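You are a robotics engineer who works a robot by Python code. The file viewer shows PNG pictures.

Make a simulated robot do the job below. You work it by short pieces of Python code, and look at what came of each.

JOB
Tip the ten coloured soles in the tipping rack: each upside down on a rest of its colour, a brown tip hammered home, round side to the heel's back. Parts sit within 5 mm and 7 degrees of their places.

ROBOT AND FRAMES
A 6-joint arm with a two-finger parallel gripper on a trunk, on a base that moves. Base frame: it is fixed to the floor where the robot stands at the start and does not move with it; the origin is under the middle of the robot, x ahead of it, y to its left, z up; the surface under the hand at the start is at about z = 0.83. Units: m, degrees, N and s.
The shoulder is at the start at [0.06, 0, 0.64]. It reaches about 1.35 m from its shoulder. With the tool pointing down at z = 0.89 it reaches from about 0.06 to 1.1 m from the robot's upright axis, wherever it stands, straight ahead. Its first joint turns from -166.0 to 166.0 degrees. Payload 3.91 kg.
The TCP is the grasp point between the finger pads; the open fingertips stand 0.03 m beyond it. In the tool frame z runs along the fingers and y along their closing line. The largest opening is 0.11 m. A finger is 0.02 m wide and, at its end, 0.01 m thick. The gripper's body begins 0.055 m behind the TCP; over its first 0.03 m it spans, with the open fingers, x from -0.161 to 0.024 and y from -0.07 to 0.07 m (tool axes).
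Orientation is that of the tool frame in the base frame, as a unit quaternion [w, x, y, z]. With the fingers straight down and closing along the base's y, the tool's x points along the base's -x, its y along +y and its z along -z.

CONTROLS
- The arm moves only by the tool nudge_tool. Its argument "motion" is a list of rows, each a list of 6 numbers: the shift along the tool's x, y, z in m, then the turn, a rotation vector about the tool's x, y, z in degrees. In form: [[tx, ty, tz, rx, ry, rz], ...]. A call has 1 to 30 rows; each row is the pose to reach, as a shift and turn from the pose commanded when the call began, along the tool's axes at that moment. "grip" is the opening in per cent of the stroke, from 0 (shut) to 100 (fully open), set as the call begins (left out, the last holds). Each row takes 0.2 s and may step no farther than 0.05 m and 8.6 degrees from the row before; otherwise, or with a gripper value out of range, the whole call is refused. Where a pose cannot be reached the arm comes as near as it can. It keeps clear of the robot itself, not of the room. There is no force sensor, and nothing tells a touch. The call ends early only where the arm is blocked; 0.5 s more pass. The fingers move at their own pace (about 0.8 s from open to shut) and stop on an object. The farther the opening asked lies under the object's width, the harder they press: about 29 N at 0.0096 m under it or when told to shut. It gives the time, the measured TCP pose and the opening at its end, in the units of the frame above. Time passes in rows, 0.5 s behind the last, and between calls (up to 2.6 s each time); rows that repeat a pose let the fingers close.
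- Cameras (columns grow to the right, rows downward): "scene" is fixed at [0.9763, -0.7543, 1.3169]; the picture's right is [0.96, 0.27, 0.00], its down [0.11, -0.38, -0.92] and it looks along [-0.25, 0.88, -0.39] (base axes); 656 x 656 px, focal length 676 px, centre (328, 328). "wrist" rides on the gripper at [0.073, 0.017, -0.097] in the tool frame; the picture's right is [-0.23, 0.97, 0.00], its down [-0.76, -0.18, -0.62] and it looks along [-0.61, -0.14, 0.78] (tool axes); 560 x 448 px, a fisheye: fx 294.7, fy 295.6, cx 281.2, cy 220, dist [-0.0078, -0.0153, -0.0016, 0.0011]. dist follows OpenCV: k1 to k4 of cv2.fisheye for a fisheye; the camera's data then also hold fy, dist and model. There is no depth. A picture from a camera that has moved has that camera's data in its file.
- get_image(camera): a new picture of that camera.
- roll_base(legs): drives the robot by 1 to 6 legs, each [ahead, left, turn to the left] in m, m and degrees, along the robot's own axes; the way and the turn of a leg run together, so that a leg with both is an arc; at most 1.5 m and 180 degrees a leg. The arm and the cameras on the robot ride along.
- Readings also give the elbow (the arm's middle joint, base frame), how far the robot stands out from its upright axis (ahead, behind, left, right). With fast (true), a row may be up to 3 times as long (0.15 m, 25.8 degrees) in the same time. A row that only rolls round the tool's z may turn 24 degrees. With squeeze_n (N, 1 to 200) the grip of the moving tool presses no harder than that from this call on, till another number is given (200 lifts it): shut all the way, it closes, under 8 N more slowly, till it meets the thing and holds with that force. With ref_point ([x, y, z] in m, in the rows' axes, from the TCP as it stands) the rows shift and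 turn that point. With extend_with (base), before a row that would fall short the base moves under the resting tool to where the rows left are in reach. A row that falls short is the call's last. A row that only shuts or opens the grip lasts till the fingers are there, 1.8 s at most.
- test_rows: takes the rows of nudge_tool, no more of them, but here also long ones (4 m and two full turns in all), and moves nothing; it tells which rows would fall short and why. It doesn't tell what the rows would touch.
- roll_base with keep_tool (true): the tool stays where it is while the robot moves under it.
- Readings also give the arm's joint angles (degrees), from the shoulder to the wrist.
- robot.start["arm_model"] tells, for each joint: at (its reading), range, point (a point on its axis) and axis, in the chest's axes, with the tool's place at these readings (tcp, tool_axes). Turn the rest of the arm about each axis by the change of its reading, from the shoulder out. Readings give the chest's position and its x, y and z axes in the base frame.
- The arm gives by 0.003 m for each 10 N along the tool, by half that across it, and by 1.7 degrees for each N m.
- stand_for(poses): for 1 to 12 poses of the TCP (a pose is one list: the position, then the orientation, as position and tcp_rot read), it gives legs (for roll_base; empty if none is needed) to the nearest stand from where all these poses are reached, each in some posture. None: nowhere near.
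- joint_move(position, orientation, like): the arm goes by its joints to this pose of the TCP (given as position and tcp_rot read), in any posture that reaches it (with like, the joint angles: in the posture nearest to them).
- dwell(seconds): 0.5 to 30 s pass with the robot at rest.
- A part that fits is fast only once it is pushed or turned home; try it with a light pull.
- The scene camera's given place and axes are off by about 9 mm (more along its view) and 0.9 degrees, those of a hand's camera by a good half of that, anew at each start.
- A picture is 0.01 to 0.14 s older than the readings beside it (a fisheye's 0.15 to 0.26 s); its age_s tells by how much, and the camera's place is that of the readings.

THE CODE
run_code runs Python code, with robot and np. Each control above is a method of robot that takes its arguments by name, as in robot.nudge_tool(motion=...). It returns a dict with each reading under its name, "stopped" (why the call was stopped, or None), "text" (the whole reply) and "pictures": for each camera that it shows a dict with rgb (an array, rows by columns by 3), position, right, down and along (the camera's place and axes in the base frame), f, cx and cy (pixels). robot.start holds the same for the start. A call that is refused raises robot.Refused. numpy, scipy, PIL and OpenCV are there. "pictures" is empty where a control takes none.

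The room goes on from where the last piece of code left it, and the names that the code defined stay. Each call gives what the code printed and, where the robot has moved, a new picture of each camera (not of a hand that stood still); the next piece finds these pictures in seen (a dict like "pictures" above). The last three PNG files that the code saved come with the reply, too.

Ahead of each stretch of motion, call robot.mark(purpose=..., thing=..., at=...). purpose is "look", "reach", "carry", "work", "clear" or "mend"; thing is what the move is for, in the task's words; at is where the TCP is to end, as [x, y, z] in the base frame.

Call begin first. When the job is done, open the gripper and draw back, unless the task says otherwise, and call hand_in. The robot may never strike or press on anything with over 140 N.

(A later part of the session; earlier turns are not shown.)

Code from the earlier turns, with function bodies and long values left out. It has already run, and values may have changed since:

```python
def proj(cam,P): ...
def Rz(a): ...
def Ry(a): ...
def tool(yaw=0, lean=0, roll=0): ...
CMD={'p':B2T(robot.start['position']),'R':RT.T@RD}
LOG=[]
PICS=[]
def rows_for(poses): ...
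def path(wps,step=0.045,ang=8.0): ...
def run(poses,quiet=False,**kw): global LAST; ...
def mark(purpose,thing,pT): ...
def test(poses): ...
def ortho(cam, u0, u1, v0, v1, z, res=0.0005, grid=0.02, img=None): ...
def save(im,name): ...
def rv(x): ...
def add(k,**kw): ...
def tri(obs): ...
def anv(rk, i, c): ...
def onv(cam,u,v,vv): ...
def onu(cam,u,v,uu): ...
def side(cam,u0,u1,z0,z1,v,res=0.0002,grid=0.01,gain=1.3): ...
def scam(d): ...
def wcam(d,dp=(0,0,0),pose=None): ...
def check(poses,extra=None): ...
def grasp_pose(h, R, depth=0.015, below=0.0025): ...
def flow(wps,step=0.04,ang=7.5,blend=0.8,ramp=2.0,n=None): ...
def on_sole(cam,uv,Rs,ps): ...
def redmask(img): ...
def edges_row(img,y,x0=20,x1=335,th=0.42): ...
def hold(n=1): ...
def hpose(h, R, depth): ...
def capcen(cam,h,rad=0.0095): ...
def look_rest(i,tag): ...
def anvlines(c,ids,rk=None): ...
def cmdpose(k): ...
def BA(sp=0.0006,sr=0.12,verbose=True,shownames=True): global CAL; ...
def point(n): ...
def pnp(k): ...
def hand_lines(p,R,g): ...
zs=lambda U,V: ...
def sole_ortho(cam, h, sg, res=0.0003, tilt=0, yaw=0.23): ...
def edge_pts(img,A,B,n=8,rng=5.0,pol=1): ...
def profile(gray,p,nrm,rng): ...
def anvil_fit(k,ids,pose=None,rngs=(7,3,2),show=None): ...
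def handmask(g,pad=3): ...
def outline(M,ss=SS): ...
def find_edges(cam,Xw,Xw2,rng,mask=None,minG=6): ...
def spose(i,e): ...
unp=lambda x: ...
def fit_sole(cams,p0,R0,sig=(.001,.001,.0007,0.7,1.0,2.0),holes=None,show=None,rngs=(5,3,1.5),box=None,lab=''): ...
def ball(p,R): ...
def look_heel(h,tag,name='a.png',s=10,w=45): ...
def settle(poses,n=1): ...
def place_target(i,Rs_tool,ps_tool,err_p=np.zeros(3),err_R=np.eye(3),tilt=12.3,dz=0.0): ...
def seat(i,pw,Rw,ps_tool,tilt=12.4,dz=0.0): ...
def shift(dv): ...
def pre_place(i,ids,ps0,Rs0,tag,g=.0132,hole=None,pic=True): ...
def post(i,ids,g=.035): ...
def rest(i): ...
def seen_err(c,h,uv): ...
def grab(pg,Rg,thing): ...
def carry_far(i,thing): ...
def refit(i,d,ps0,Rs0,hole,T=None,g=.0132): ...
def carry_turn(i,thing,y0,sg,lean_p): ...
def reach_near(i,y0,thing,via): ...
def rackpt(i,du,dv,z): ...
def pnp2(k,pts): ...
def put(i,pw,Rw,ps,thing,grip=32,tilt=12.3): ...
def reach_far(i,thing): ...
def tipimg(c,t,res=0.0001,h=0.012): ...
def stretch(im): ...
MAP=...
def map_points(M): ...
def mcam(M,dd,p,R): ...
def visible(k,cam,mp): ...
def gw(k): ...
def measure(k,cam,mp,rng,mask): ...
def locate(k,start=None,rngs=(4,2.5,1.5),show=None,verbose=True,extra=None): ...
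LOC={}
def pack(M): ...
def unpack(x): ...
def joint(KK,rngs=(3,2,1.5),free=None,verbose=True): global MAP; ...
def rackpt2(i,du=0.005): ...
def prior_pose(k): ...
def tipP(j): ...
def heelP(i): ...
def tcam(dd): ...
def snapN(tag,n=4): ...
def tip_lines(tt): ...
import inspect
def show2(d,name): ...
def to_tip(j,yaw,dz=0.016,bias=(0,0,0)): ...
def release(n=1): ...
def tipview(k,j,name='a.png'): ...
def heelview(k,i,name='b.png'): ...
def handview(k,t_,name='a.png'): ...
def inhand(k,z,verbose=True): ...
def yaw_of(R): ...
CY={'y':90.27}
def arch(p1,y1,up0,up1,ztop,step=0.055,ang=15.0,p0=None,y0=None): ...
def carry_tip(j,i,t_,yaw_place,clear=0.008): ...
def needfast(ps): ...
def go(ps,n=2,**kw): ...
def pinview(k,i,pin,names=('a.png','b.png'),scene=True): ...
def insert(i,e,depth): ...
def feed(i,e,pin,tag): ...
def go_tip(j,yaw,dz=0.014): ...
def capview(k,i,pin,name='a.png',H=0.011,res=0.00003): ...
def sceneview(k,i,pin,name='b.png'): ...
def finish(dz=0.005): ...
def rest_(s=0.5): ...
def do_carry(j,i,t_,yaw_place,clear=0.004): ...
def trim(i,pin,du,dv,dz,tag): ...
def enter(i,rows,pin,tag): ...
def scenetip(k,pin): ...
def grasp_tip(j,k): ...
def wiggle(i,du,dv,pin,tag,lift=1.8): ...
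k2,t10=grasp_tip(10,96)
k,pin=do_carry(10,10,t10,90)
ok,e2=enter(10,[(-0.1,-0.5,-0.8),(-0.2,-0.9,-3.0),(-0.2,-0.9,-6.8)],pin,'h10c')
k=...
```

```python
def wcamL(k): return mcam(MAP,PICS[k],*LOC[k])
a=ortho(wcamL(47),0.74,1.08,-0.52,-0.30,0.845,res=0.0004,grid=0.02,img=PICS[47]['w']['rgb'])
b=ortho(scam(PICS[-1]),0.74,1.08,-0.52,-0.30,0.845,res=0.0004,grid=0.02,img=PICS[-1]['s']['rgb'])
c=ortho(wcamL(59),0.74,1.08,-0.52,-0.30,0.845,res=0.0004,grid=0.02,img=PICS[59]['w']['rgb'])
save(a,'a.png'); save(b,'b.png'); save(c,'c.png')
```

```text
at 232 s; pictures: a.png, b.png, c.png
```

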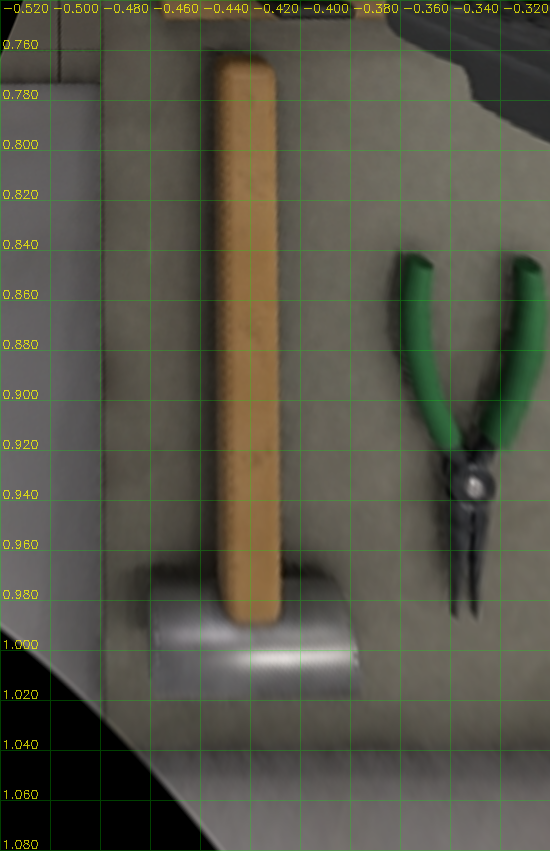

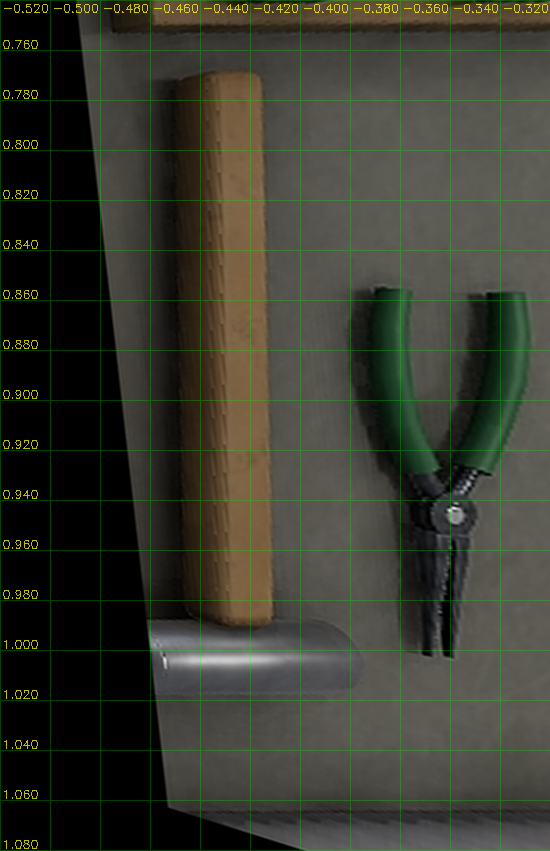

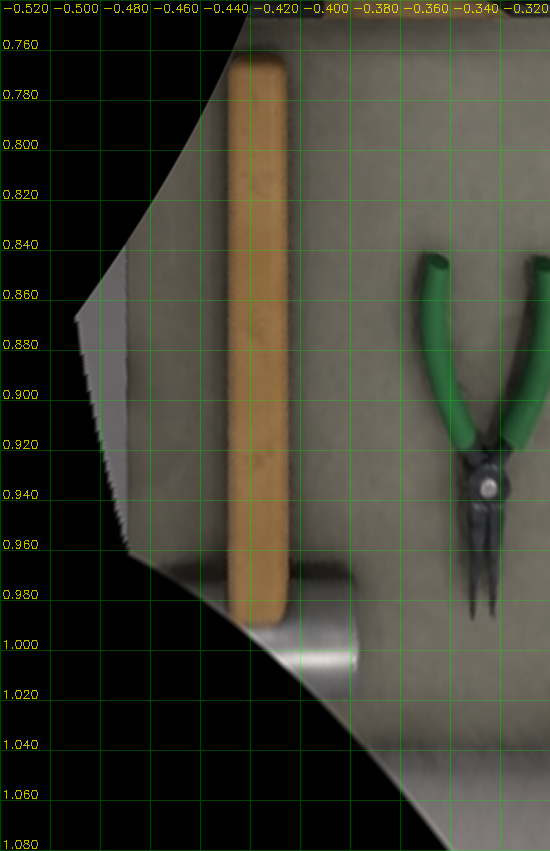

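```python
am=robot.start['arm_model']
print(am)
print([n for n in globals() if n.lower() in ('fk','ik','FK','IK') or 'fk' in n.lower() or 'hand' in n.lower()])
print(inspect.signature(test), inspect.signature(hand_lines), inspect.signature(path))
print(robot.start['text'][:900])
```

```text
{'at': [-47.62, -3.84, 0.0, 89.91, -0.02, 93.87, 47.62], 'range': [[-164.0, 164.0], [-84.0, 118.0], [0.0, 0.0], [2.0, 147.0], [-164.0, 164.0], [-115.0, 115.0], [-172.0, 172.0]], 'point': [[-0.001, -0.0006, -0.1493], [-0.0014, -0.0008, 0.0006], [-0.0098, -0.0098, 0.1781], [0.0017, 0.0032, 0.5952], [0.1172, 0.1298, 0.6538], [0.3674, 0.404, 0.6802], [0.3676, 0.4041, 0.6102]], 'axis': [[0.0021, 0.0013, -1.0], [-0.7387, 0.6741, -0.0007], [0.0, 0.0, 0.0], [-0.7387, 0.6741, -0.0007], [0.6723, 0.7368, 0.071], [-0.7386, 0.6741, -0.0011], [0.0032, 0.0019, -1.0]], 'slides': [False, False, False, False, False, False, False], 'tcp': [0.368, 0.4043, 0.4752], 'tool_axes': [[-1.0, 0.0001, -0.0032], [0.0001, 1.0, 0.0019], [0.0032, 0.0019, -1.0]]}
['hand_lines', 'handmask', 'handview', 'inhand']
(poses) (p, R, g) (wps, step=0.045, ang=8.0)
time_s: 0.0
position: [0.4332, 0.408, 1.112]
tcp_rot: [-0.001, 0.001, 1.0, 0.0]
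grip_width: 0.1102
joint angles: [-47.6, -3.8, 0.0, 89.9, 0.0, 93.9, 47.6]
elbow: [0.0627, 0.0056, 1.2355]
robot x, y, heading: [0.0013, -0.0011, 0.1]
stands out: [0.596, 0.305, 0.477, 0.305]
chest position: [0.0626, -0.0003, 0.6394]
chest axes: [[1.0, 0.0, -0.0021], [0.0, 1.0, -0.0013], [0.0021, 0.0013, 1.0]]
at 232 s; pictures: none, as the robot has not moved
```

```python
from scipy.spatial.transform import Rotation as Ro
from scipy.optimize import least_squares
IDX=[0,1,3,4,5,6]
AT=np.array(am['at'])[IDX]; PT=np.array(am['point'])[IDX]; AX=np.array(am['axis'])[IDX]; AX/=np.linalg.norm(AX,axis=1)[:,None]
RNG=np.array(am['range'])[IDX]
CH=np.array([0.0622,-0.0006,0.639]); CHR=np.array([[1.0,0.0,-0.0035],[0,1,0.0],[0.0035,0,1.0]]).T
MBT=Rz(-9.35)
def fk(q,full=False):
    R=np.eye(3); t=np.zeros(3); pts=[]
    for i in range(6):
        pts.append(R@PT[i]+t)
        Ri=Ro.from_rotvec(AX[i]*np.radians(q[i]-AT[i])).as_matrix()
        t=t+R@(PT[i]-Ri@PT[i]); R=R@Ri
    p=R@np.array(am['tcp'])+t; Rt=R@np.array(am['tool_axes']).T
    f=lambda x: MBT@(CH+CHR@x)
    if full: return f(p),MBT@CHR@Rt,[f(x) for x in pts]
    return f(p),MBT@CHR@Rt
qn=np.array(LOG[-1]['j'])[IDX]
print(fk(qn),LOG[-1]['p'],LOG[-1]['R'])
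def ik(p,R,q0):
    def f(q):
        a,B=fk(q); return np.r_[(a-p)*1000,np.degrees(Ro.from_matrix(B@R.T).as_rotvec())*3]
    s=least_squares(f,q0); return s.x,np.abs(s.fun).max()
def Rham(phi):
    c,s=np.cos(np.radians(phi)),np.sin(np.radians(phi))
    z=np.array([-s,c,0]); x=np.array([-c,-s,0]); y=np.cross(z,x)
    return np.c_[x,y,z]
qp,e=ik(np.array([0.958,-0.418,0.853]),tool(-180),np.array([14,35,55,0,90,156.])); print('pick',np.round(qp,1),e)
DH=0.049
for phi in (0,20):
  for i in (1,5,10):
    R=Rham(phi); p=heelP(i)+[0,0,0.048]-R[:,0]*DH-R[:,2]*0.018
    for q0 in ([20,30,80,90,90,0],[20,30,80,-90,90,0],[20,30,80,90,-90,0],[20,30,80,-90,-90,0]):
        q,e=ik(p,R,np.array(q0,float)); q[5]=(q[5]+180)%360-180; q[3]=(q[3]+180)%360-180
        if q0[4]>0 and q0[3]>0 or q0[4]<0 and q0[3]<0: print(phi,i,np.round(q,1),round(e,3),'elbow',np.round(fk(q,True)[2][3],3),'wrist',np.round(fk(q,True)[2][4],3))
```

```text
(array([0.709 , 0.4184, 0.9535]), array([[ 0.0095, -1.    , -0.001 ],
       [-1.    , -0.0095,  0.0015],
       [-0.0015,  0.001 , -1.    ]])) [0.7118 0.4238 0.9492] [[ 0.011  -0.9999 -0.0059]
 [-0.9999 -0.011  -0.0024]
 [ 0.0023  0.0059 -1.    ]]
pick [ 15.   42.8  50.4  -0.   86.8 155.7] 5.440092820663267e-12
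0 1 [ 32.   37.3  69.9  75.3 129.1 -22.6] 0.0 elbow [ 0.493 -0.393  1.075] wrist [ 0.76  -0.628  0.964]
0 1 [  32.    37.3   70.  -104.7 -129.1  157.4] 0.0 elbow [ 0.493 -0.393  1.075] wrist [ 0.76  -0.628  0.964]
0 5 [ 10.3  19.   99.4  80.3 107.1 -30. ] 0.0 elbow [ 0.449 -0.151  1.142] wrist [ 0.757 -0.26   0.964]
0 5 [  10.3   19.    99.4  -99.7 -107.1  150. ] 0.0 elbow [ 0.449 -0.151  1.142] wrist [ 0.757 -0.26   0.964]
0 10 [-26.3  18.2 100.7  98.3  75.2 -30.1] 0.0 elbow [0.447 0.106 1.144] wrist [0.759 0.202 0.964]
0 10 [-26.3  18.2 100.7 -81.7 -75.1 149.9] 0.0 elbow [0.447 0.106 1.144] wrist [0.759 0.202 0.964]
20 1 [ 27.8  41.5  62.4  69.3 144.6 -24.8] 0.0 elbow [ 0.545 -0.38   1.054] wrist [ 0.833 -0.598  0.964]
20 1 [  27.8   41.5   62.4 -110.7 -144.6  155.2] 0.0 elbow [ 0.545 -0.38   1.054] wrist [ 0.833 -0.598  0.964]
20 5 [  6.5  24.5  91.2  72.5 121.8 -30.7] 0.0 elbow [ 0.508 -0.139  1.125] wrist [ 0.831 -0.23   0.964]
20 5 [   6.5   24.5   91.2 -107.5 -121.8  149.3] 0.0 elbow [ 0.508 -0.139  1.125] wrist [ 0.831 -0.23   0.964]
20 10 [-26.9  25.3  90.   88.8  92.2 -25.3] 0.0 elbow [0.511 0.13  1.123] wrist [0.832 0.232 0.964]
20 10 [-26.9  25.2  90.  -91.2 -92.2 154.7] 0.0 elbow [0.511 0.13  1.123] wrist [0.832 0.232 0.964]
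at 232 s; pictures: none, as the robot has not moved
```

```python
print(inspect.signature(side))
def side2(k,u0,u1,z0,z1,v,res=0.0004,grid=0.02,gain=1.8):
    import cv2
    d=PICS[k]; c=scam(d)
    us=np.arange(u0,u1,res); zs=np.arange(z1,z0,-res)
    U,Z=np.meshgrid(us,zs); q=proj(c,np.c_[U.ravel(),np.full(U.size,v),Z.ravel()])
    im=cv2.remap(d['s']['rgb'].astype(np.float32),q[:,0].reshape(U.shape).astype(np.float32),q[:,1].reshape(U.shape).astype(np.float32),cv2.INTER_CUBIC)
    im=np.ascontiguousarray(np.clip(255*(np.clip(im,0,255)/255)**0.6*1.1,0,255).astype(np.uint8))
    p=LOC[k][0] if k in LOC else d['cp']
    for g in np.arange(-0.3,0.3,grid):
        x=int((p[0]+g-u0)/res); y=int((z1-p[2]-g)/res)
        if 0<=x<im.shape[1]: cv2.line(im,(x,0),(x,im.shape[0]),(0,200,0),1); cv2.putText(im,'%d'%round(g*1e3),(x+2,12),0,0.4,(255,255,0),1)
        if 0<=y<im.shape[0]: cv2.line(im,(0,y),(im.shape[1],y),(0,200,0),1); cv2.putText(im,'%d'%round(g*1e3),(2,y-2),0,0.4,(255,255,0),1)
    return im
p=LOC[47][0]
save(side2(47,p[0]-0.14,p[0]+0.12,p[2]-0.04,p[2]+0.30,p[1]-0.075),'a.png')
p=LOC[70][0]
save(side2(70,p[0]-0.22,p[0]+0.19,p[2]-0.04,p[2]+0.30,p[1],res=0.00045),'b.png')
p=LOC[88][0]
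save(side2(88,p[0]-0.22,p[0]+0.12,p[2]-0.04,p[2]+0.30,p[1],res=0.00045),'c.png')
```

```text
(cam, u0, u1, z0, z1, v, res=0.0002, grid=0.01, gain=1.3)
at 232 s; pictures: a.png, b.png, c.png
```

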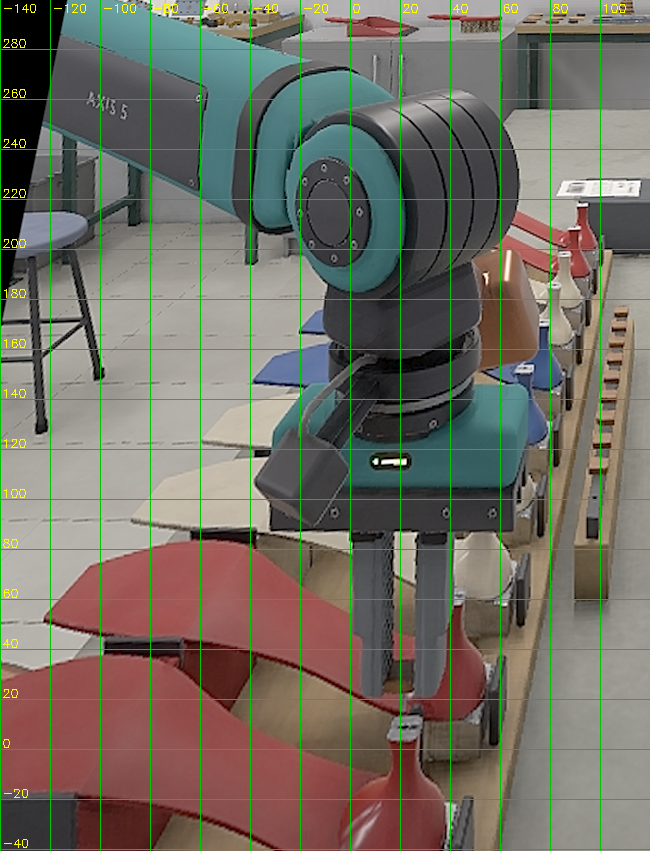

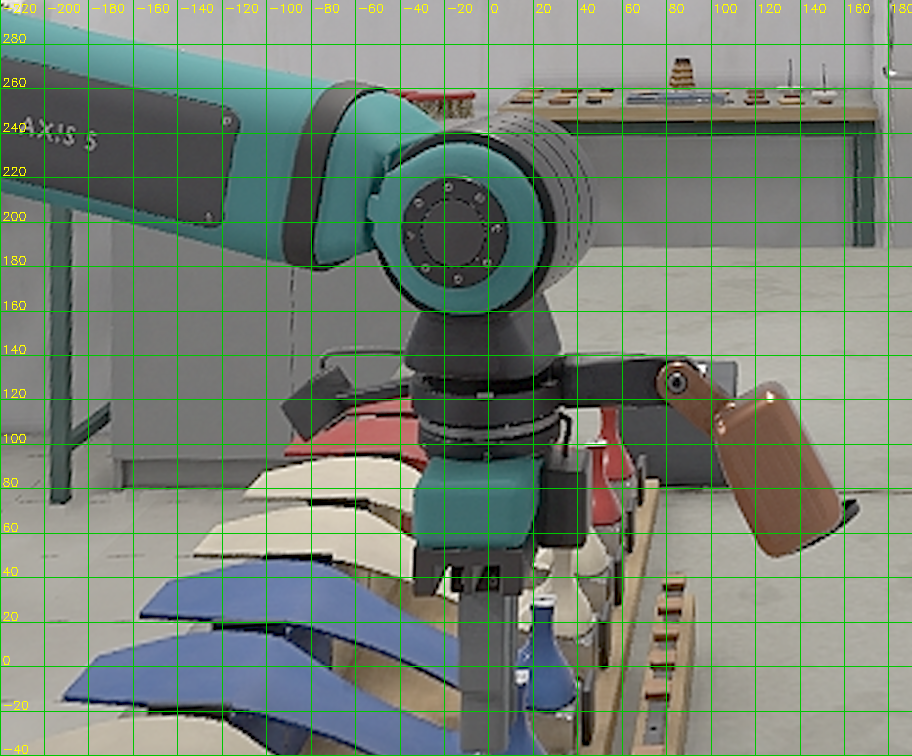

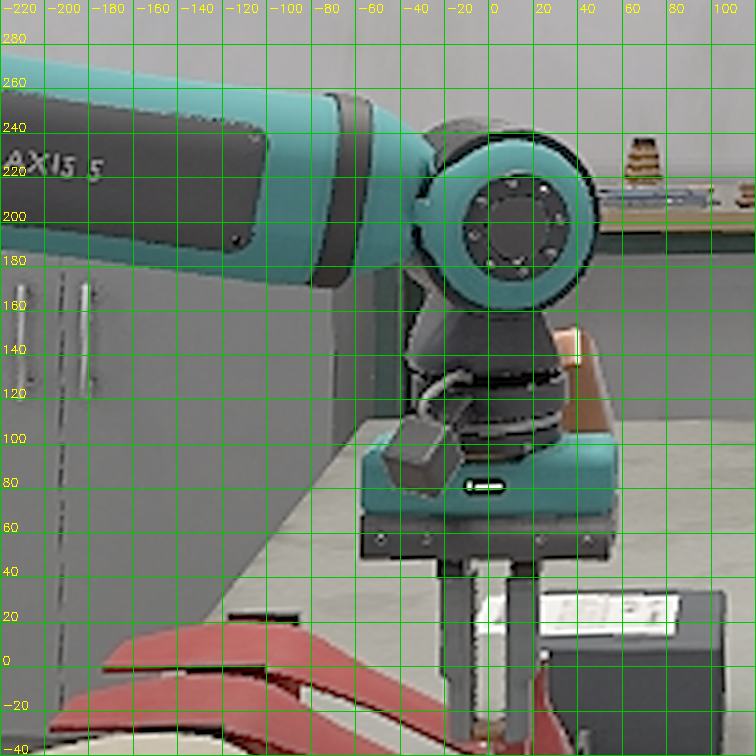

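```python
def RB(phi):
    c,s=np.cos(np.radians(phi)),np.sin(np.radians(phi))
    z=np.array([-s,-c,0]); x=np.array([-c,s,0]); return np.c_[x,np.cross(z,x),z]
RA=Rham
DH=0.052; ZH=0.019
for nm,Rf,q0,ii in (('B',RB,[0,30,80,-90,90,20],(1,3,4,5,6)),('A',RA,[0,30,80,90,90,-20],(5,6,7,10))):
  for phi in (8,12,18):
    for i in ii:
        R=Rf(phi); p=heelP(i)+[0,0,0.048]-R[:,0]*DH-R[:,2]*ZH
        q,e=ik(p,R,np.array(q0,float))
        print(nm,phi,i,np.round(q,1),'elbow',np.round(fk(q,True)[2][3],3),'wrist',np.round(fk(q,True)[2][4],3))
```

```text
B 8 1 [  4.3  20.3  97.5 -92.7  85.   28.1] elbow [ 0.474 -0.113  1.138] wrist [ 0.793 -0.19   0.964]
B 8 3 [ -9.8  18.5 100.3 -86.   97.5  29.1] elbow [ 0.468 -0.009  1.143] wrist [ 0.794 -0.005  0.964]
B 8 4 [-16.9  19.   99.5 -82.5 103.7  29.5] elbow [0.47  0.042 1.142] wrist [0.794 0.085 0.964]
B 8 5 [-23.8  20.4  97.5 -79.1 109.8  29.9] elbow [0.473 0.095 1.138] wrist [0.791 0.177 0.964]
B 8 6 [-30.5  23.1  93.4 -76.1 115.9  29.8] elbow [0.482 0.151 1.13 ] wrist [0.793 0.272 0.964]
B 12 1 [  4.5  21.7  95.4 -90.9  88.4  27.2] elbow [ 0.487 -0.117  1.134] wrist [ 0.808 -0.197  0.964]
B 12 3 [ -9.3  19.8  98.4 -84.3 100.6  28.7] elbow [ 0.481 -0.012  1.14 ] wrist [ 0.809 -0.012  0.964]
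B 12 4 [-16.3  20.3  97.7 -80.9 106.7  29.3] elbow [0.482 0.039 1.138] wrist [0.809 0.079 0.964]
B 12 5 [-23.1  21.5  95.8 -77.6 112.8  29.9] elbow [0.485 0.092 1.135] wrist [0.806 0.171 0.964]
B 12 6 [-29.7  24.1  91.8 -74.6 118.8  30. ] elbow [0.494 0.149 1.126] wrist [0.807 0.266 0.964]
B 18 1 [  5.   23.8  92.2 -88.4  93.3  26.1] elbow [ 0.506 -0.126  1.127] wrist [ 0.829 -0.208  0.964]
B 18 3 [ -8.5  21.7  95.5 -82.  105.2  28.3] elbow [ 0.499 -0.018  1.134] wrist [ 0.83  -0.023  0.964]
B 18 4 [-15.2  22.   95.  -78.7 111.2  29.2] elbow [0.5   0.033 1.133] wrist [0.83  0.068 0.964]
B 18 5 [-21.9  23.1  93.4 -75.3 117.1  30.1] elbow [0.502 0.087 1.13 ] wrist [0.827 0.16  0.964]
B 18 6 [-28.5  25.6  89.5 -72.3 123.2  30.5] elbow [0.51  0.144 1.122] wrist [0.829 0.254 0.964]
A 8 5 [  8.8  21.6  95.6  77.2 113.1 -29.9] elbow [ 0.477 -0.149  1.134] wrist [ 0.791 -0.252  0.964]
A 8 6 [  1.9  19.6  98.6  80.6 106.8 -29.7] elbow [ 0.471 -0.094  1.14 ] wrist [ 0.793 -0.157  0.964]
A 8 7 [ -5.   18.5 100.2  83.9 100.8 -29.4] elbow [ 0.467 -0.043  1.143] wrist [ 0.792 -0.067  0.964]
A 8 10 [-26.2  21.3  96.2  94.   82.1 -27.8] elbow [0.477 0.114 1.135] wrist [0.792 0.21  0.964]
A 12 5 [  8.1  22.7  93.9  75.7 116.  -30. ] elbow [ 0.489 -0.146  1.131] wrist [ 0.806 -0.246  0.964]
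A 12 6 [  1.2  20.8  96.8  79.  109.8 -29.6] elbow [ 0.483 -0.091  1.137] wrist [ 0.807 -0.151  0.964]
A 12 7 [ -5.6  19.8  98.3  82.3 103.8 -29.1] elbow [ 0.48 -0.04  1.14] wrist [ 0.807 -0.061  0.964]
A 12 10 [-26.3  22.7  94.   92.2  85.5 -26.8] elbow [0.489 0.119 1.131] wrist [0.807 0.216 0.964]
A 18 5 [  6.8  24.2  91.5  73.4 120.4 -30.4] elbow [ 0.505 -0.141  1.126] wrist [ 0.827 -0.234  0.964]
A 18 6 [  0.1  22.5  94.3  76.8 114.3 -29.7] elbow [ 0.501 -0.085  1.132] wrist [ 0.829 -0.14   0.964]
A 18 7 [ -6.5  21.6  95.6  80.  108.4 -28.9] elbow [ 0.498 -0.034  1.134] wrist [ 0.828 -0.05   0.964]
A 18 10 [-26.7  24.8  90.7  89.6  90.6 -25.6] elbow [0.508 0.127 1.124] wrist [0.828 0.228 0.964]
at 232 s; pictures: none, as the robot has not moved
```

```python
HG=np.array([0.955,-0.419,0.8535]); HY=-179.5
CY['y']=90.5
ps=arch(HG+[0,0,0.04],HY,0.012,0.015,1.0,step=0.07,ang=16)
print(len(ps)); check(ps)
q=qn.copy()
for p,R in ps:
    q,e=ik(p,R,q)
print(np.round(q,1))
test(ps)
```

```text
25
rows 25 hand max u 1.052  min z 0.944
[ 15.1  42.8  46.1  -0.   91.  155. ]
would fall short: row 15, 16, 17, 18, 19, 20, 21, 22, 23, 24, 25 (row 15: joint 6 at its end (1 is at the shoulder); short by 0.015 m and 107.0 degrees; another posture of the arm reaches the last pose; with extend_with the robot looks for a place from which the rows are in reach)
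at 232 s; pictures: scene, wrist
```

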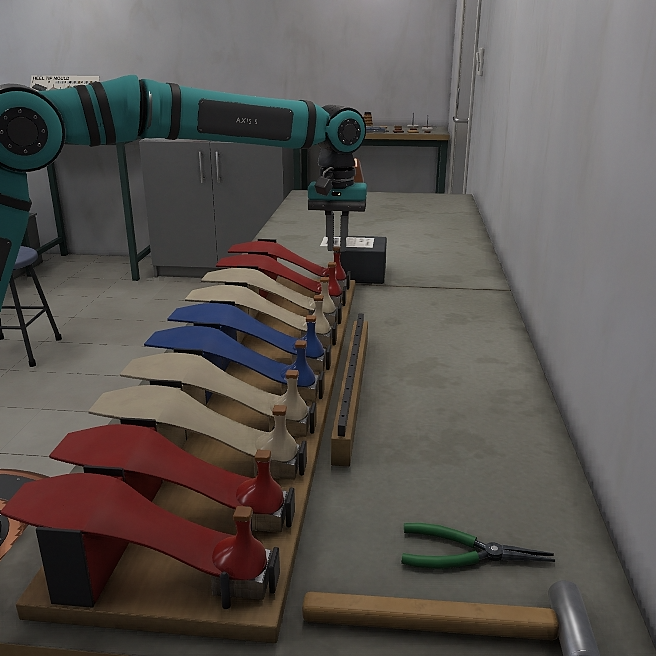

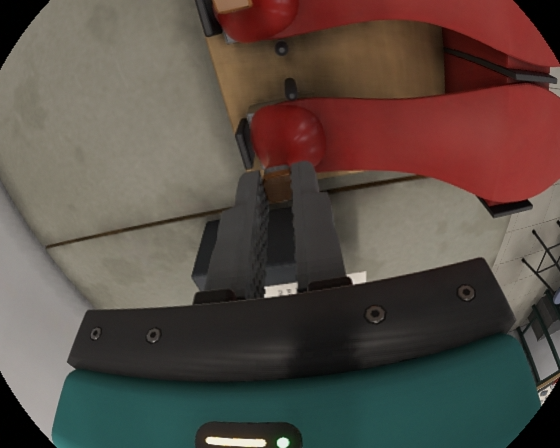

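```python
_rows_for=globals().get('_rows_for',rows_for)
def rows_for(poses):
    rows=np.array(_rows_for(poses),float); prev=np.zeros(3)
    for r_ in rows:
        a=np.linalg.norm(r_[3:])
        if a>1e-6:
            alt=r_[3:]*(a-360)/a
            if np.linalg.norm(alt-prev)<np.linalg.norm(r_[3:]-prev): r_[3:]=alt
        prev=r_[3:].copy()
    return rows.tolist()
print(np.round(np.array(rows_for(ps))[[10,13,14,15,24]],3))
test(ps)
```

```text
[[  0.393  -0.11   -0.05    0.      0.    117.84 ]
 [  0.529  -0.148  -0.05    0.      0.    164.581]
 [  0.574  -0.161  -0.05    0.      0.    180.161]
 [  0.62   -0.174  -0.05    0.      0.    195.742]
 [  0.843  -0.236   0.056  -0.     -0.    270.08 ]]
every row is in reach
at 232 s; pictures: scene, wrist
```

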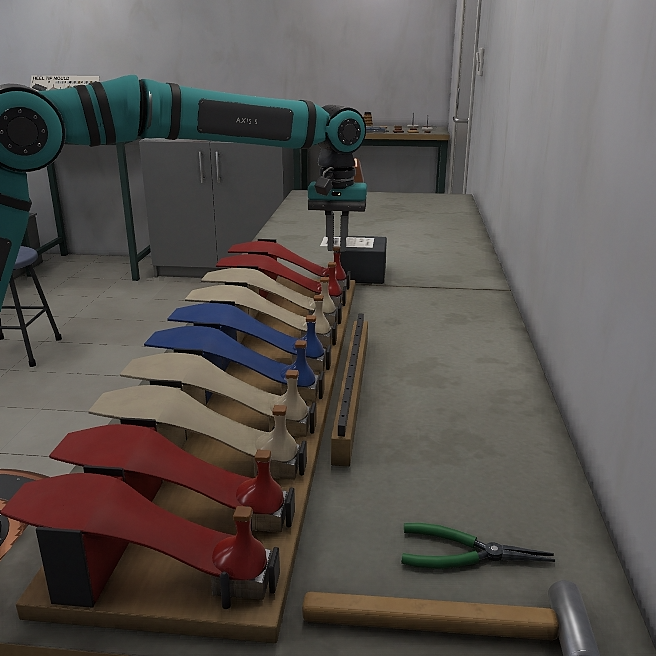

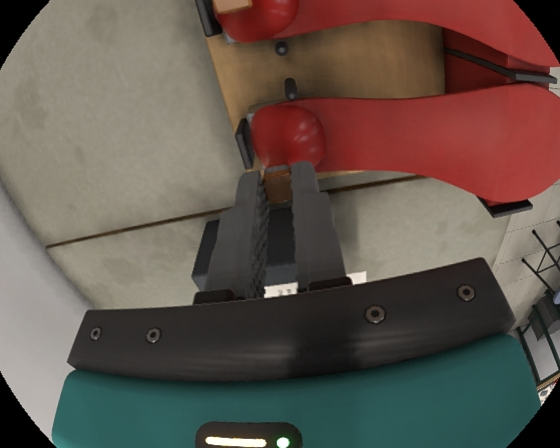

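```python
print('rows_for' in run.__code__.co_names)
release()
mark('reach','hammer',HG)
r=go(ps,2,grip=45); CY['y']=HY
rest_()
snapN('ham_a',4); k=len(PICS)-1
d=PICS[k]
print(prior_pose(k))
```

```text
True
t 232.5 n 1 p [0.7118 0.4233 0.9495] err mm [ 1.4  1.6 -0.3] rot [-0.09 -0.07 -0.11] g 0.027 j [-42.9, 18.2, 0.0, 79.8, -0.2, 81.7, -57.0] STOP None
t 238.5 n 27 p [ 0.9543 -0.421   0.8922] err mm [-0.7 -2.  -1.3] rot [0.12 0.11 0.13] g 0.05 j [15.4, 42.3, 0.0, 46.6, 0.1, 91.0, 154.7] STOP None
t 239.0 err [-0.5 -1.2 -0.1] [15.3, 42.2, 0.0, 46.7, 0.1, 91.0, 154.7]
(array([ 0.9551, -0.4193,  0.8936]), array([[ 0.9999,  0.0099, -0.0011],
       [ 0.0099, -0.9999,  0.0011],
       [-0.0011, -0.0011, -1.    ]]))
at 239 s; pictures: scene, wrist
```

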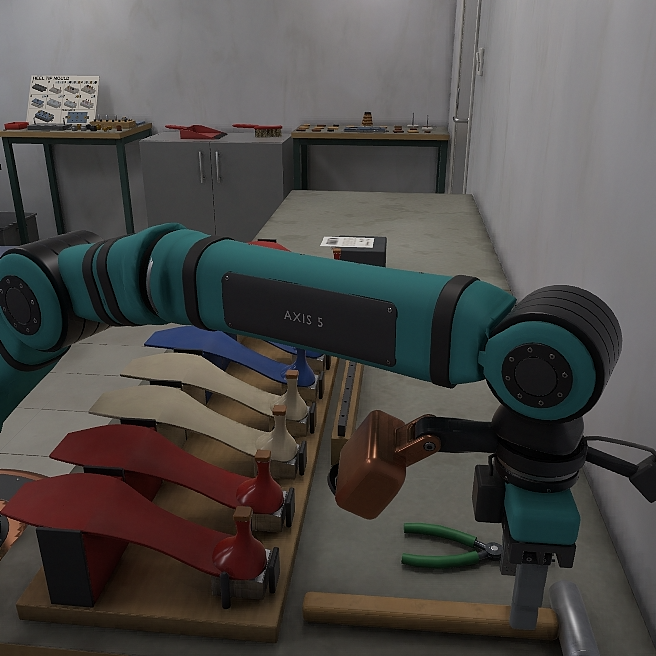

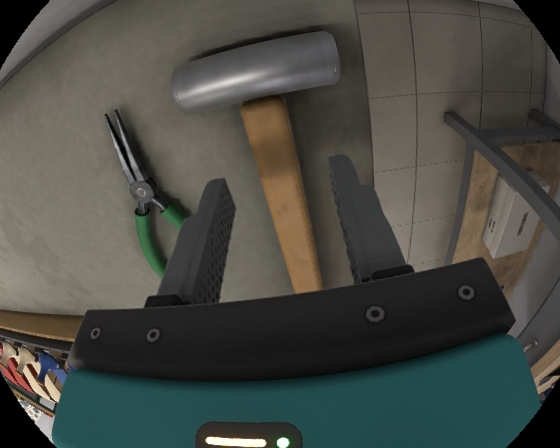

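```python
LOC[k]=prior_pose(k); KH=k
import cv2
def ham_lines(c,R,L=0.083,r=0.014,w=0.012,h=0.011,hl=0.237):
    """c head centre; R columns: x toward the head along the handle, y head axis"""
    out=[]; a=np.linspace(0,2*np.pi,49)
    for s in (-1,1):
        out.append(c+(R@np.c_[r*np.cos(a),np.full(49,s*L/2),r*np.sin(a)].T).T)
    for sy in (-1,1):
        for sz in (-1,1):
            out.append(c+(R@np.c_[np.linspace(-0.012,-hl,30),np.full(30,sy*w),np.full(30,sz*h)].T).T)
    return out
def draw(img,cam,lines,box,s,gain=1.3,col=(0,255,0)):
    x0,y0,x1,y1=box
    M=np.array([[s,0,(0.5-x0)*s-0.5],[0,s,(0.5-y0)*s-0.5]],np.float32)
    im=cv2.warpAffine(img.astype(np.float32),M,(int((x1-x0)*s),int((y1-y0)*s)),flags=cv2.INTER_CUBIC)
    im=np.ascontiguousarray(np.clip(im*gain,0,255).astype(np.uint8))
    for P in lines:
        q=proj(cam,np.array(P)); q=(q+0.5-[x0,y0])*s-0.5
        if np.all(np.isfinite(q)): cv2.polylines(im,[np.round(q*16).astype(np.int32)],False,col,1,cv2.LINE_AA,4)
    return im
HC=np.array([1.007,-0.4185,0.8347]); HR=tool(-179.5)
L=ham_lines(HC,HR)
save(draw(d['w']['rgb'],wcamL(KH),L,(150,10,370,300),3.4),'a.png')
save(draw(PICS[101]['s']['rgb'],scam(PICS[101]),L,(290,560,620,656),3.6),'b.png')
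save(draw(PICS[47]['w']['rgb'],wcamL(47),L,(0,90,220,230),4.5),'c.png')
```

```text
at 239 s; pictures: a.png, b.png, c.png
```

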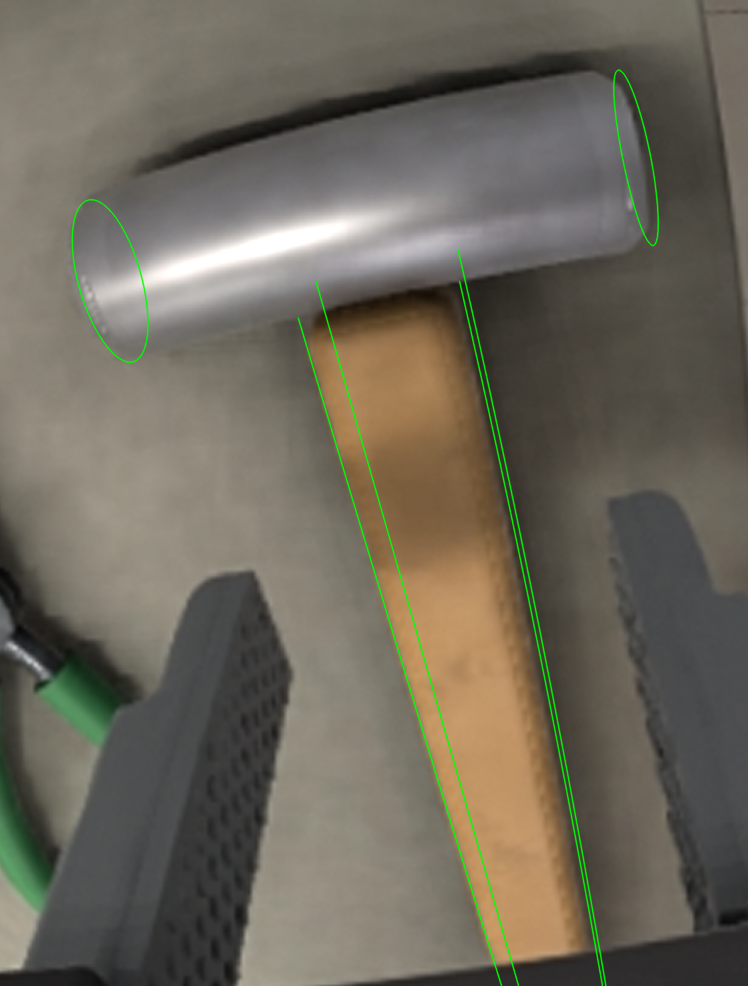

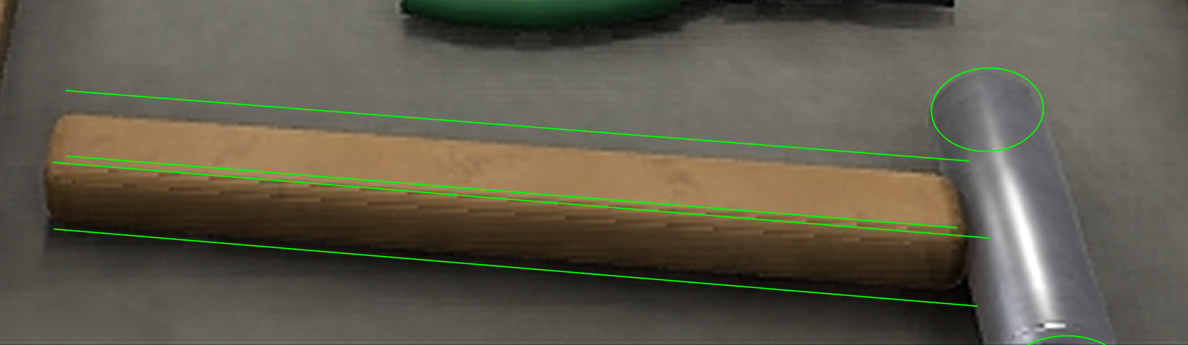

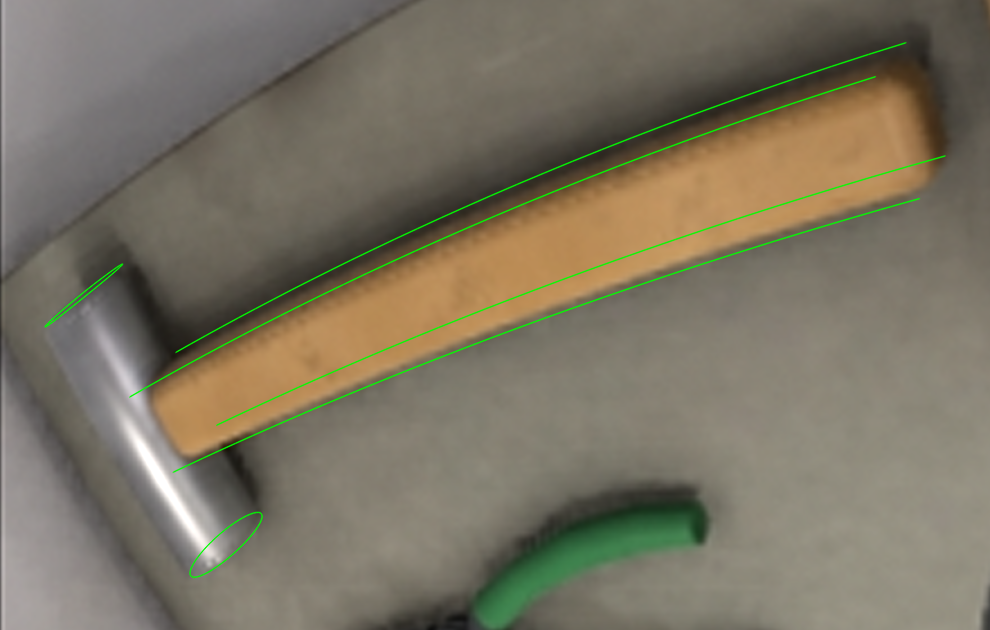

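```python
p0=CMD['p'].copy(); R0=CMD['R'].copy()
dl=np.array([0,0.0006,-0.040])
mark('reach','hammer',p0+dl)
run(settle([(p0+dl*f,R0) for f in (0.2,0.58,0.88,1.0)],1))
run(hold(1),grip=0)
snapN('ham_g',4); k=len(PICS)-1; d=PICS[k]; LOC[k]=prior_pose(k); KG=k
print(LOC[k][0]); HGRASP=(CMD['p'].copy(),CMD['R'].copy())
L=ham_lines(HC,HR,L=0.082,w=0.011,h=0.009)
save(draw(d['w']['rgb'],wcamL(k),L,(120,10,400,300),3.2),'a.png')
```

```text
t 240.2 n 5 p [ 0.9545 -0.4191  0.8526] err mm [-0.5 -0.7 -0.9] rot [0.12 0.11 0.13] g 0.05 j [15.2, 41.8, 0.0, 51.7, 0.1, 86.3, 154.8] STOP None
t 241.0 n 1 p [ 0.9543 -0.4193  0.8525] err mm [-0.7 -0.9 -1. ] rot [0.24 0.1  0.13] g 0.024 j [15.3, 41.8, 0.0, 51.7, 0.1, 86.3, 154.8] STOP None
[ 0.9546 -0.4181  0.8534]
at 241 s; pictures: scene, wrist, a.png
```

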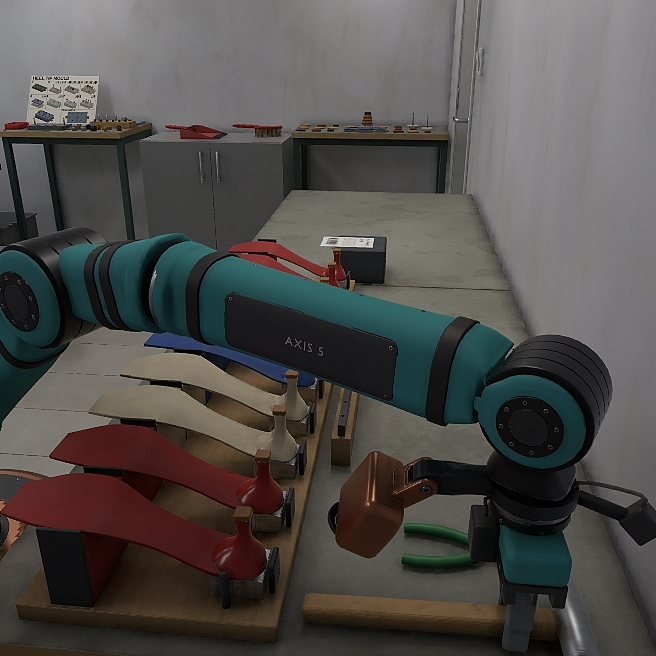

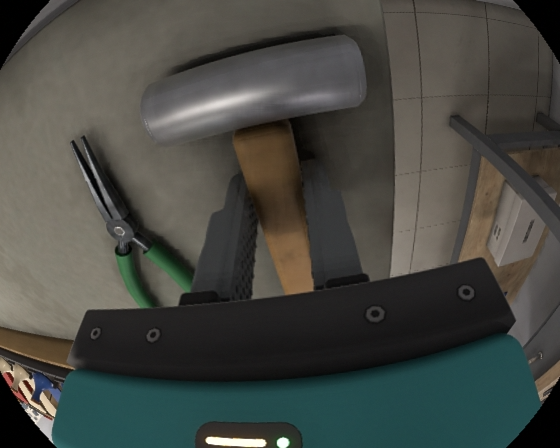

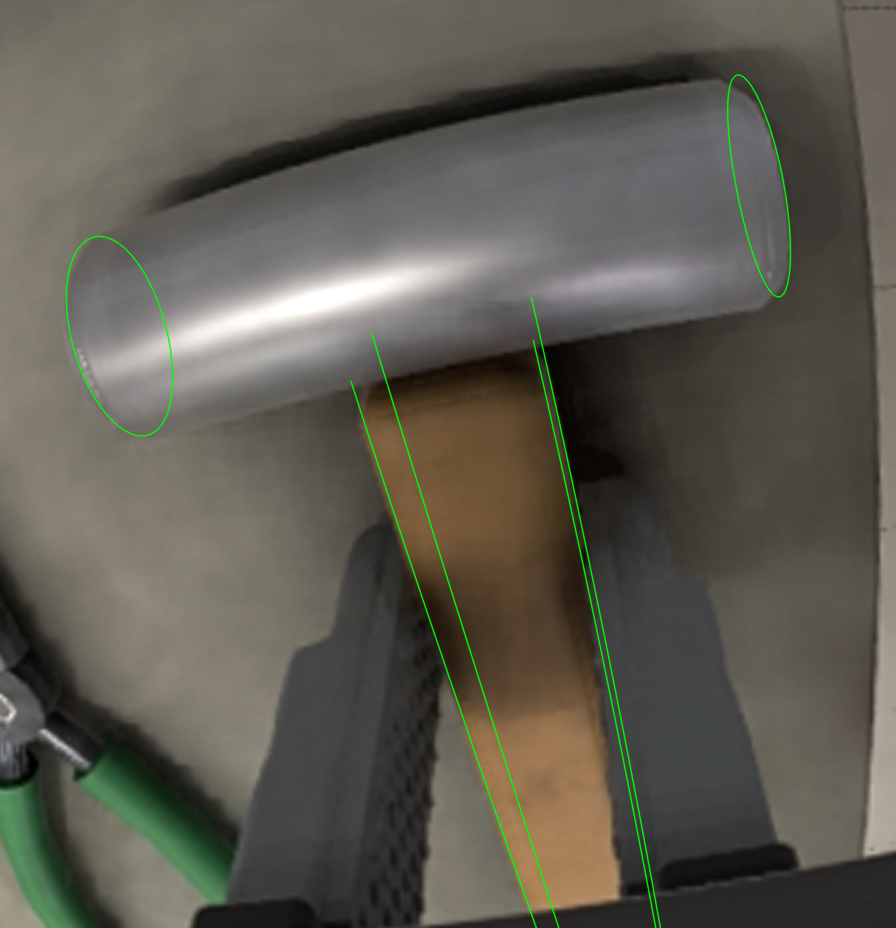

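```python
HT=np.array([0.0524,0.0,0.0187]); HL=0.041
def boxpts(x0,x1,y0,y1,z0,z1,n=4):
    g=np.meshgrid(np.linspace(x0,x1,n),np.linspace(y0,y1,n),np.linspace(z0,z1,n)); return np.c_[[a.ravel() for a in g]].T
PARTS={'head':boxpts(0.038,0.067,-0.041,0.041,0.004,0.033),'handle':boxpts(-0.186,0.04,-0.012,0.012,0.008,0.033,8),
 'fingers':boxpts(-0.01,0.01,-0.03,0.03,-0.055,0.03),'palm':boxpts(-0.045,0.03,-0.057,0.057,-0.1,-0.05,6),
 'cam':boxpts(0.058,0.097,-0.002,0.04,-0.14,-0.09),'box':boxpts(-0.167,-0.08,-0.055,0.045,-0.135,-0.052)}
def envh(P,fine=True):
    u,v=P[:,0],P[:,1]; h=np.where((u>0.45)&(v>-0.5),0.8205,0.0)
    h=np.where((u>0.48)&(u<0.75)&(abs(v-0.01)<0.48),0.88,h)
    h=np.where((u>0.46)&(u<0.66)&(abs(v-0.01)<0.48),0.925,h)
    for i in range(1,11):
        c=heelP(i); dd=np.hypot(u-c[0],v-c[1]); h=np.where(dd<0.014,0.9225,np.where(dd<0.025,np.maximum(h,0.90),h))
    h=np.where((u>0.76)&(u<0.795)&(v>-0.2)&(v<0.2),0.877,h)
    h=np.where((u>0.69)&(u<0.84)&(v>0.47)&(v<0.7),0.89,h)
    h=np.where((u>0.84)&(u<1.02)&(v>-0.38)&(v<-0.30),0.835,h)
    return h
def clear(ps,q0,sub=3,skip=()):
    res={}; q=np.array(q0,float); pp,Rp=CMD['p'],CMD['R']; Q=[]
    for p1,R1 in ps:
        for f in np.arange(1,sub+1)/sub:
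            p=pp+(p1-pp)*f; R=Ro.from_rotvec(Ro.from_matrix(R1@Rp.T).as_rotvec()*f).as_matrix()@Rp
            q,e=ik(p,R,q); pts=fk(q,True)[2]
            parts={n:p+(R@P.T).T for n,P in PARTS.items()}
            s=np.random.RandomState(0).randn(60,3); s/=np.linalg.norm(s,axis=1)[:,None]
            parts['wrist']=pts[4]+s*0.06
            parts['forearm']=np.vstack([pts[4]+(pts[3]-pts[4])*t+s*0.05 for t in np.linspace(0.15,1.2,12)])
            for n,P in parts.items():
                if n in skip: continue
                c=(P[:,2]-envh(P)).min(); w=(1.076-P[:,0]).min()
                a=res.get(n,(9,9)); res[n]=(min(a[0],c),min(a[1],w))
        pp,Rp=p1,R1; Q.append(q.copy())
    Q=np.array(Q)
    print({n:(round(a*1e3),round(b*1e3)) for n,(a,b) in res.items()})
    print('q min',np.round(Q.min(0)),'max',np.round(Q.max(0)),'max step',np.round(np.abs(np.diff(np.vstack([q0,Q]),axis=0)).max(0),1))
    return Q
TOP=0.9215
def ham_pose(i,R,h):
    """TCP with the lower face h above the tip's top"""
    c=heelP(i).copy(); c[2]=TOP+h+HL
    return c-R@HT
def jswing(p0,R0,q0,p1,R1,q1guess,n,bump,lead=0.0):
    qa,_=ik(p0,R0,q0); qb,_=ik(p1,R1,np.array(q1guess,float))
    t=np.arange(1,n+1)/n
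    w=np.minimum(1,np.minimum(np.arange(n)+0.7,n-np.arange(n)-0.4)/3.0); s=np.cumsum(w)/w.sum()
    out=[]
    for x in s:
        p,R=fk(qa+(qb-qa)*x); out.append((p+np.array(bump)*4*x*(1-x),R))
    out[-1]=(p1,R1)
    return out,qb
qn=np.array(LOG[-1]['j'])[IDX]
p0,R0=CMD['p'].copy(),CMD['R'].copy()
RBB=RB(10); RAA=RA(10)
up=[(p0+[0,0,z],R0) for z in (0.006,0.022,0.048)]
sw,qB=jswing(up[-1][0],R0,qn,ham_pose(1,RBB,0.035),RBB,[4,21,96,-92,87,28],16,[0,0,0.05])
Q=clear(up+sw,qn)
for p,R in sw: print(np.round(p,3),np.round(R[:,0],2),np.round(R[:,2],2))
```

```text
{'head': (-12, 54), 'handle': (2, 81), 'fingers': (5, 111), 'palm': (60, 91), 'cam': (47, 24), 'box': (73, 96), 'wrist': (63, 62), 'forearm': (75, 123)}
q min [  4.  20.  45. -92.  87.  24.] max [ 15.  43.  94.  -0.  94. 155.] max step [ 0.8  1.9  4.5  6.9  3.  10.5]
[ 0.951 -0.419  0.904] [ 1.    0.05 -0.02] [-0.02 -0.02 -1.  ]
[ 0.94  -0.421  0.909] [ 0.99  0.15 -0.07] [-0.06 -0.08 -1.  ]
[ 0.923 -0.424  0.918] [ 0.94  0.3  -0.17] [-0.12 -0.17 -0.98]
[ 0.903 -0.428  0.928] [ 0.84  0.45 -0.29] [-0.19 -0.27 -0.95]
[ 0.884 -0.431  0.939] [ 0.7   0.57 -0.42] [-0.24 -0.37 -0.9 ]
[ 0.866 -0.433  0.949] [ 0.52  0.66 -0.54] [-0.29 -0.46 -0.84]
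[ 0.849 -0.435  0.96 ] [ 0.31  0.7  -0.64] [-0.33 -0.55 -0.77]
[ 0.832 -0.435  0.97 ] [ 0.08  0.71 -0.7 ] [-0.35 -0.64 -0.68]
[ 0.818 -0.434  0.979] [-0.16  0.67 -0.72] [-0.36 -0.72 -0.59]
[ 0.805 -0.432  0.987] [-0.39  0.61 -0.7 ] [-0.36 -0.79 -0.49]
[ 0.793 -0.428  0.993] [-0.59  0.52 -0.62] [-0.34 -0.86 -0.39]
[ 0.784 -0.422  0.998] [-0.77  0.42 -0.49] [-0.31 -0.91 -0.28]
[ 0.776 -0.414  1.   ] [-0.89  0.31 -0.32] [-0.27 -0.95 -0.17]
[ 0.77  -0.405  1.   ] [-0.96  0.23 -0.15] [-0.22 -0.97 -0.08]
[ 0.767 -0.398  0.998] [-0.98  0.19 -0.04] [-0.19 -0.98 -0.02]
[ 0.766 -0.396  0.998] [-0.98  0.17  0.  ] [-0.17 -0.98  0.  ]
at 241 s; pictures: none, as the robot has not moved
```

```python
mark('carry','hammer',ham_pose(1,RBB,0.055))
r=run(settle([(p0+[0,0,z],R0) for z in (0.006,0.022,0.042,0.05)],1))
snapN('ham_up',3); k=len(PICS)-1; d=PICS[k]; LOC[k]=prior_pose(k)
def ham_overlay(k,name='a.png',ht=None,box=(120,10,400,300),s=3.0,rot=0):
    d=PICS[k]; ht=HT if ht is None else ht
    L=ham_lines(ht,Ry(rot),L=0.082,w=0.011,h=0.009)
    save(draw(d['w']['rgb'],tcam(d),L,box,s),name)
ham_overlay(k)
qn=np.array(LOG[-1]['j'])[IDX]
sw,qB=jswing(CMD['p'],R0,qn,ham_pose(1,RBB,0.055),RBB,[4,21,96,-92,87,28],16,[0.02,0,0.07])
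Q=clear(sw,qn)
```

```text
t 242.6 n 5 p [ 0.9551 -0.4179  0.9009] err mm [ 0.1  0.5 -2.6] rot [0.26 0.44 0.13] g 0.024 j [15.2, 42.3, 0.0, 45.5, 0.0, 92.3, 154.9] STOP None
{'head': (36, 54), 'handle': (51, 82), 'fingers': (54, 111), 'palm': (80, 86), 'cam': (74, 22), 'box': (122, 84), 'wrist': (83, 61), 'forearm': (93, 122)}
q min [  4.  19.  44. -92.  87.  22.] max [ 15.  43.  93.  -2.  98. 153.] max step [ 0.9  2.2  5.6  7.   1.8 11.2]
at 243 s; pictures: scene, wrist, a.png
```

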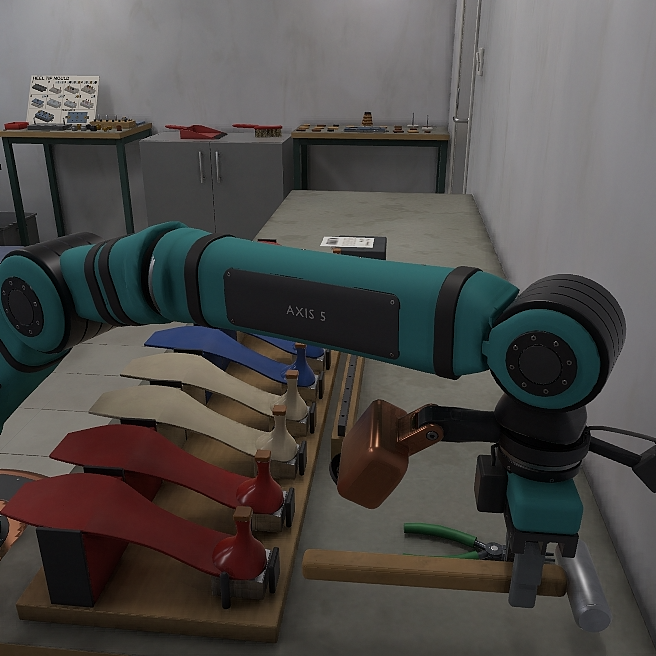

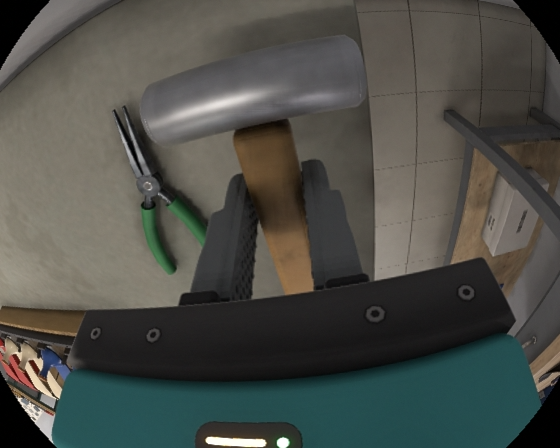

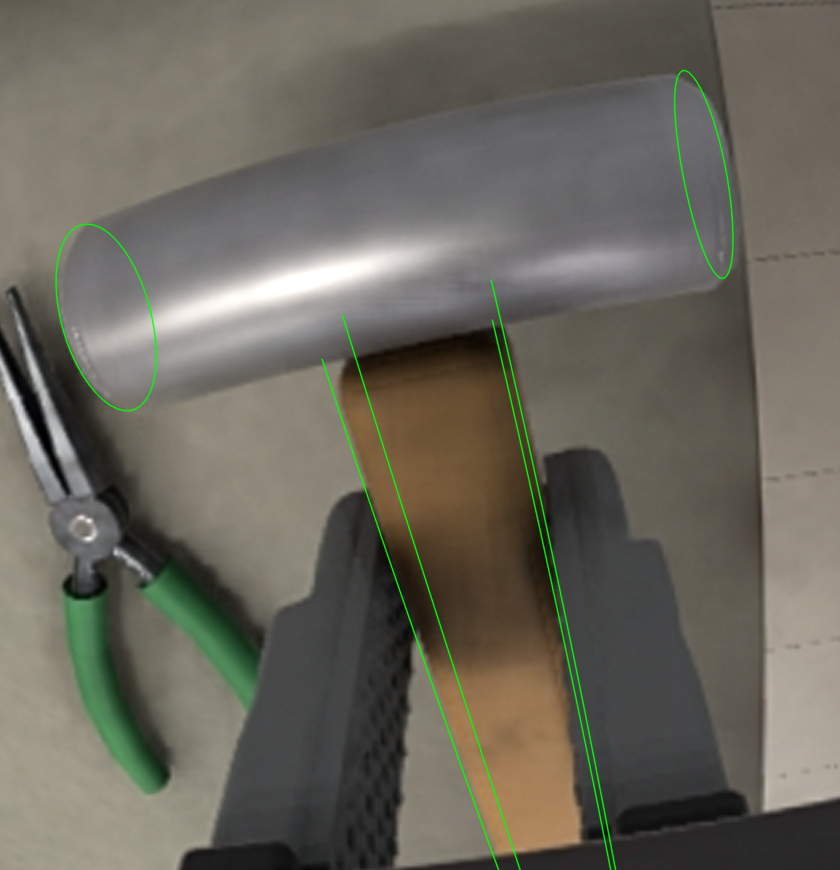

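```python
t_=robot.test_rows(motion=rows_for(sw))['text']; print(t_[:200])
assert 'every row' in t_
mark('carry','hammer',ham_pose(1,RBB,0.055))
r=go(sw,2); rest_()
snapN('B1',6); k=len(PICS)-1; d=PICS[k]
LOC[k]=prior_pose(k); print(LOC[k][0]-CMD['p'])
ham_overlay(k)
```

```text
every row is in reach
t 246.2 n 18 p [ 0.7653 -0.3942  1.015 ] err mm [-0.3  1.4 -2.5] rot [ 0.28 -0.29 -0.08] g 0.024 j [4.5, 18.8, 0.0, 93.4, -91.1, 86.4, 22.8] STOP None
t 246.7 err [-0.1  1.3 -2.7] [4.5, 18.8, 0.0, 93.4, -91.1, 86.4, 22.8]
[-0.      0.0013 -0.0004]
at 247 s; pictures: scene, wrist, a.png
```

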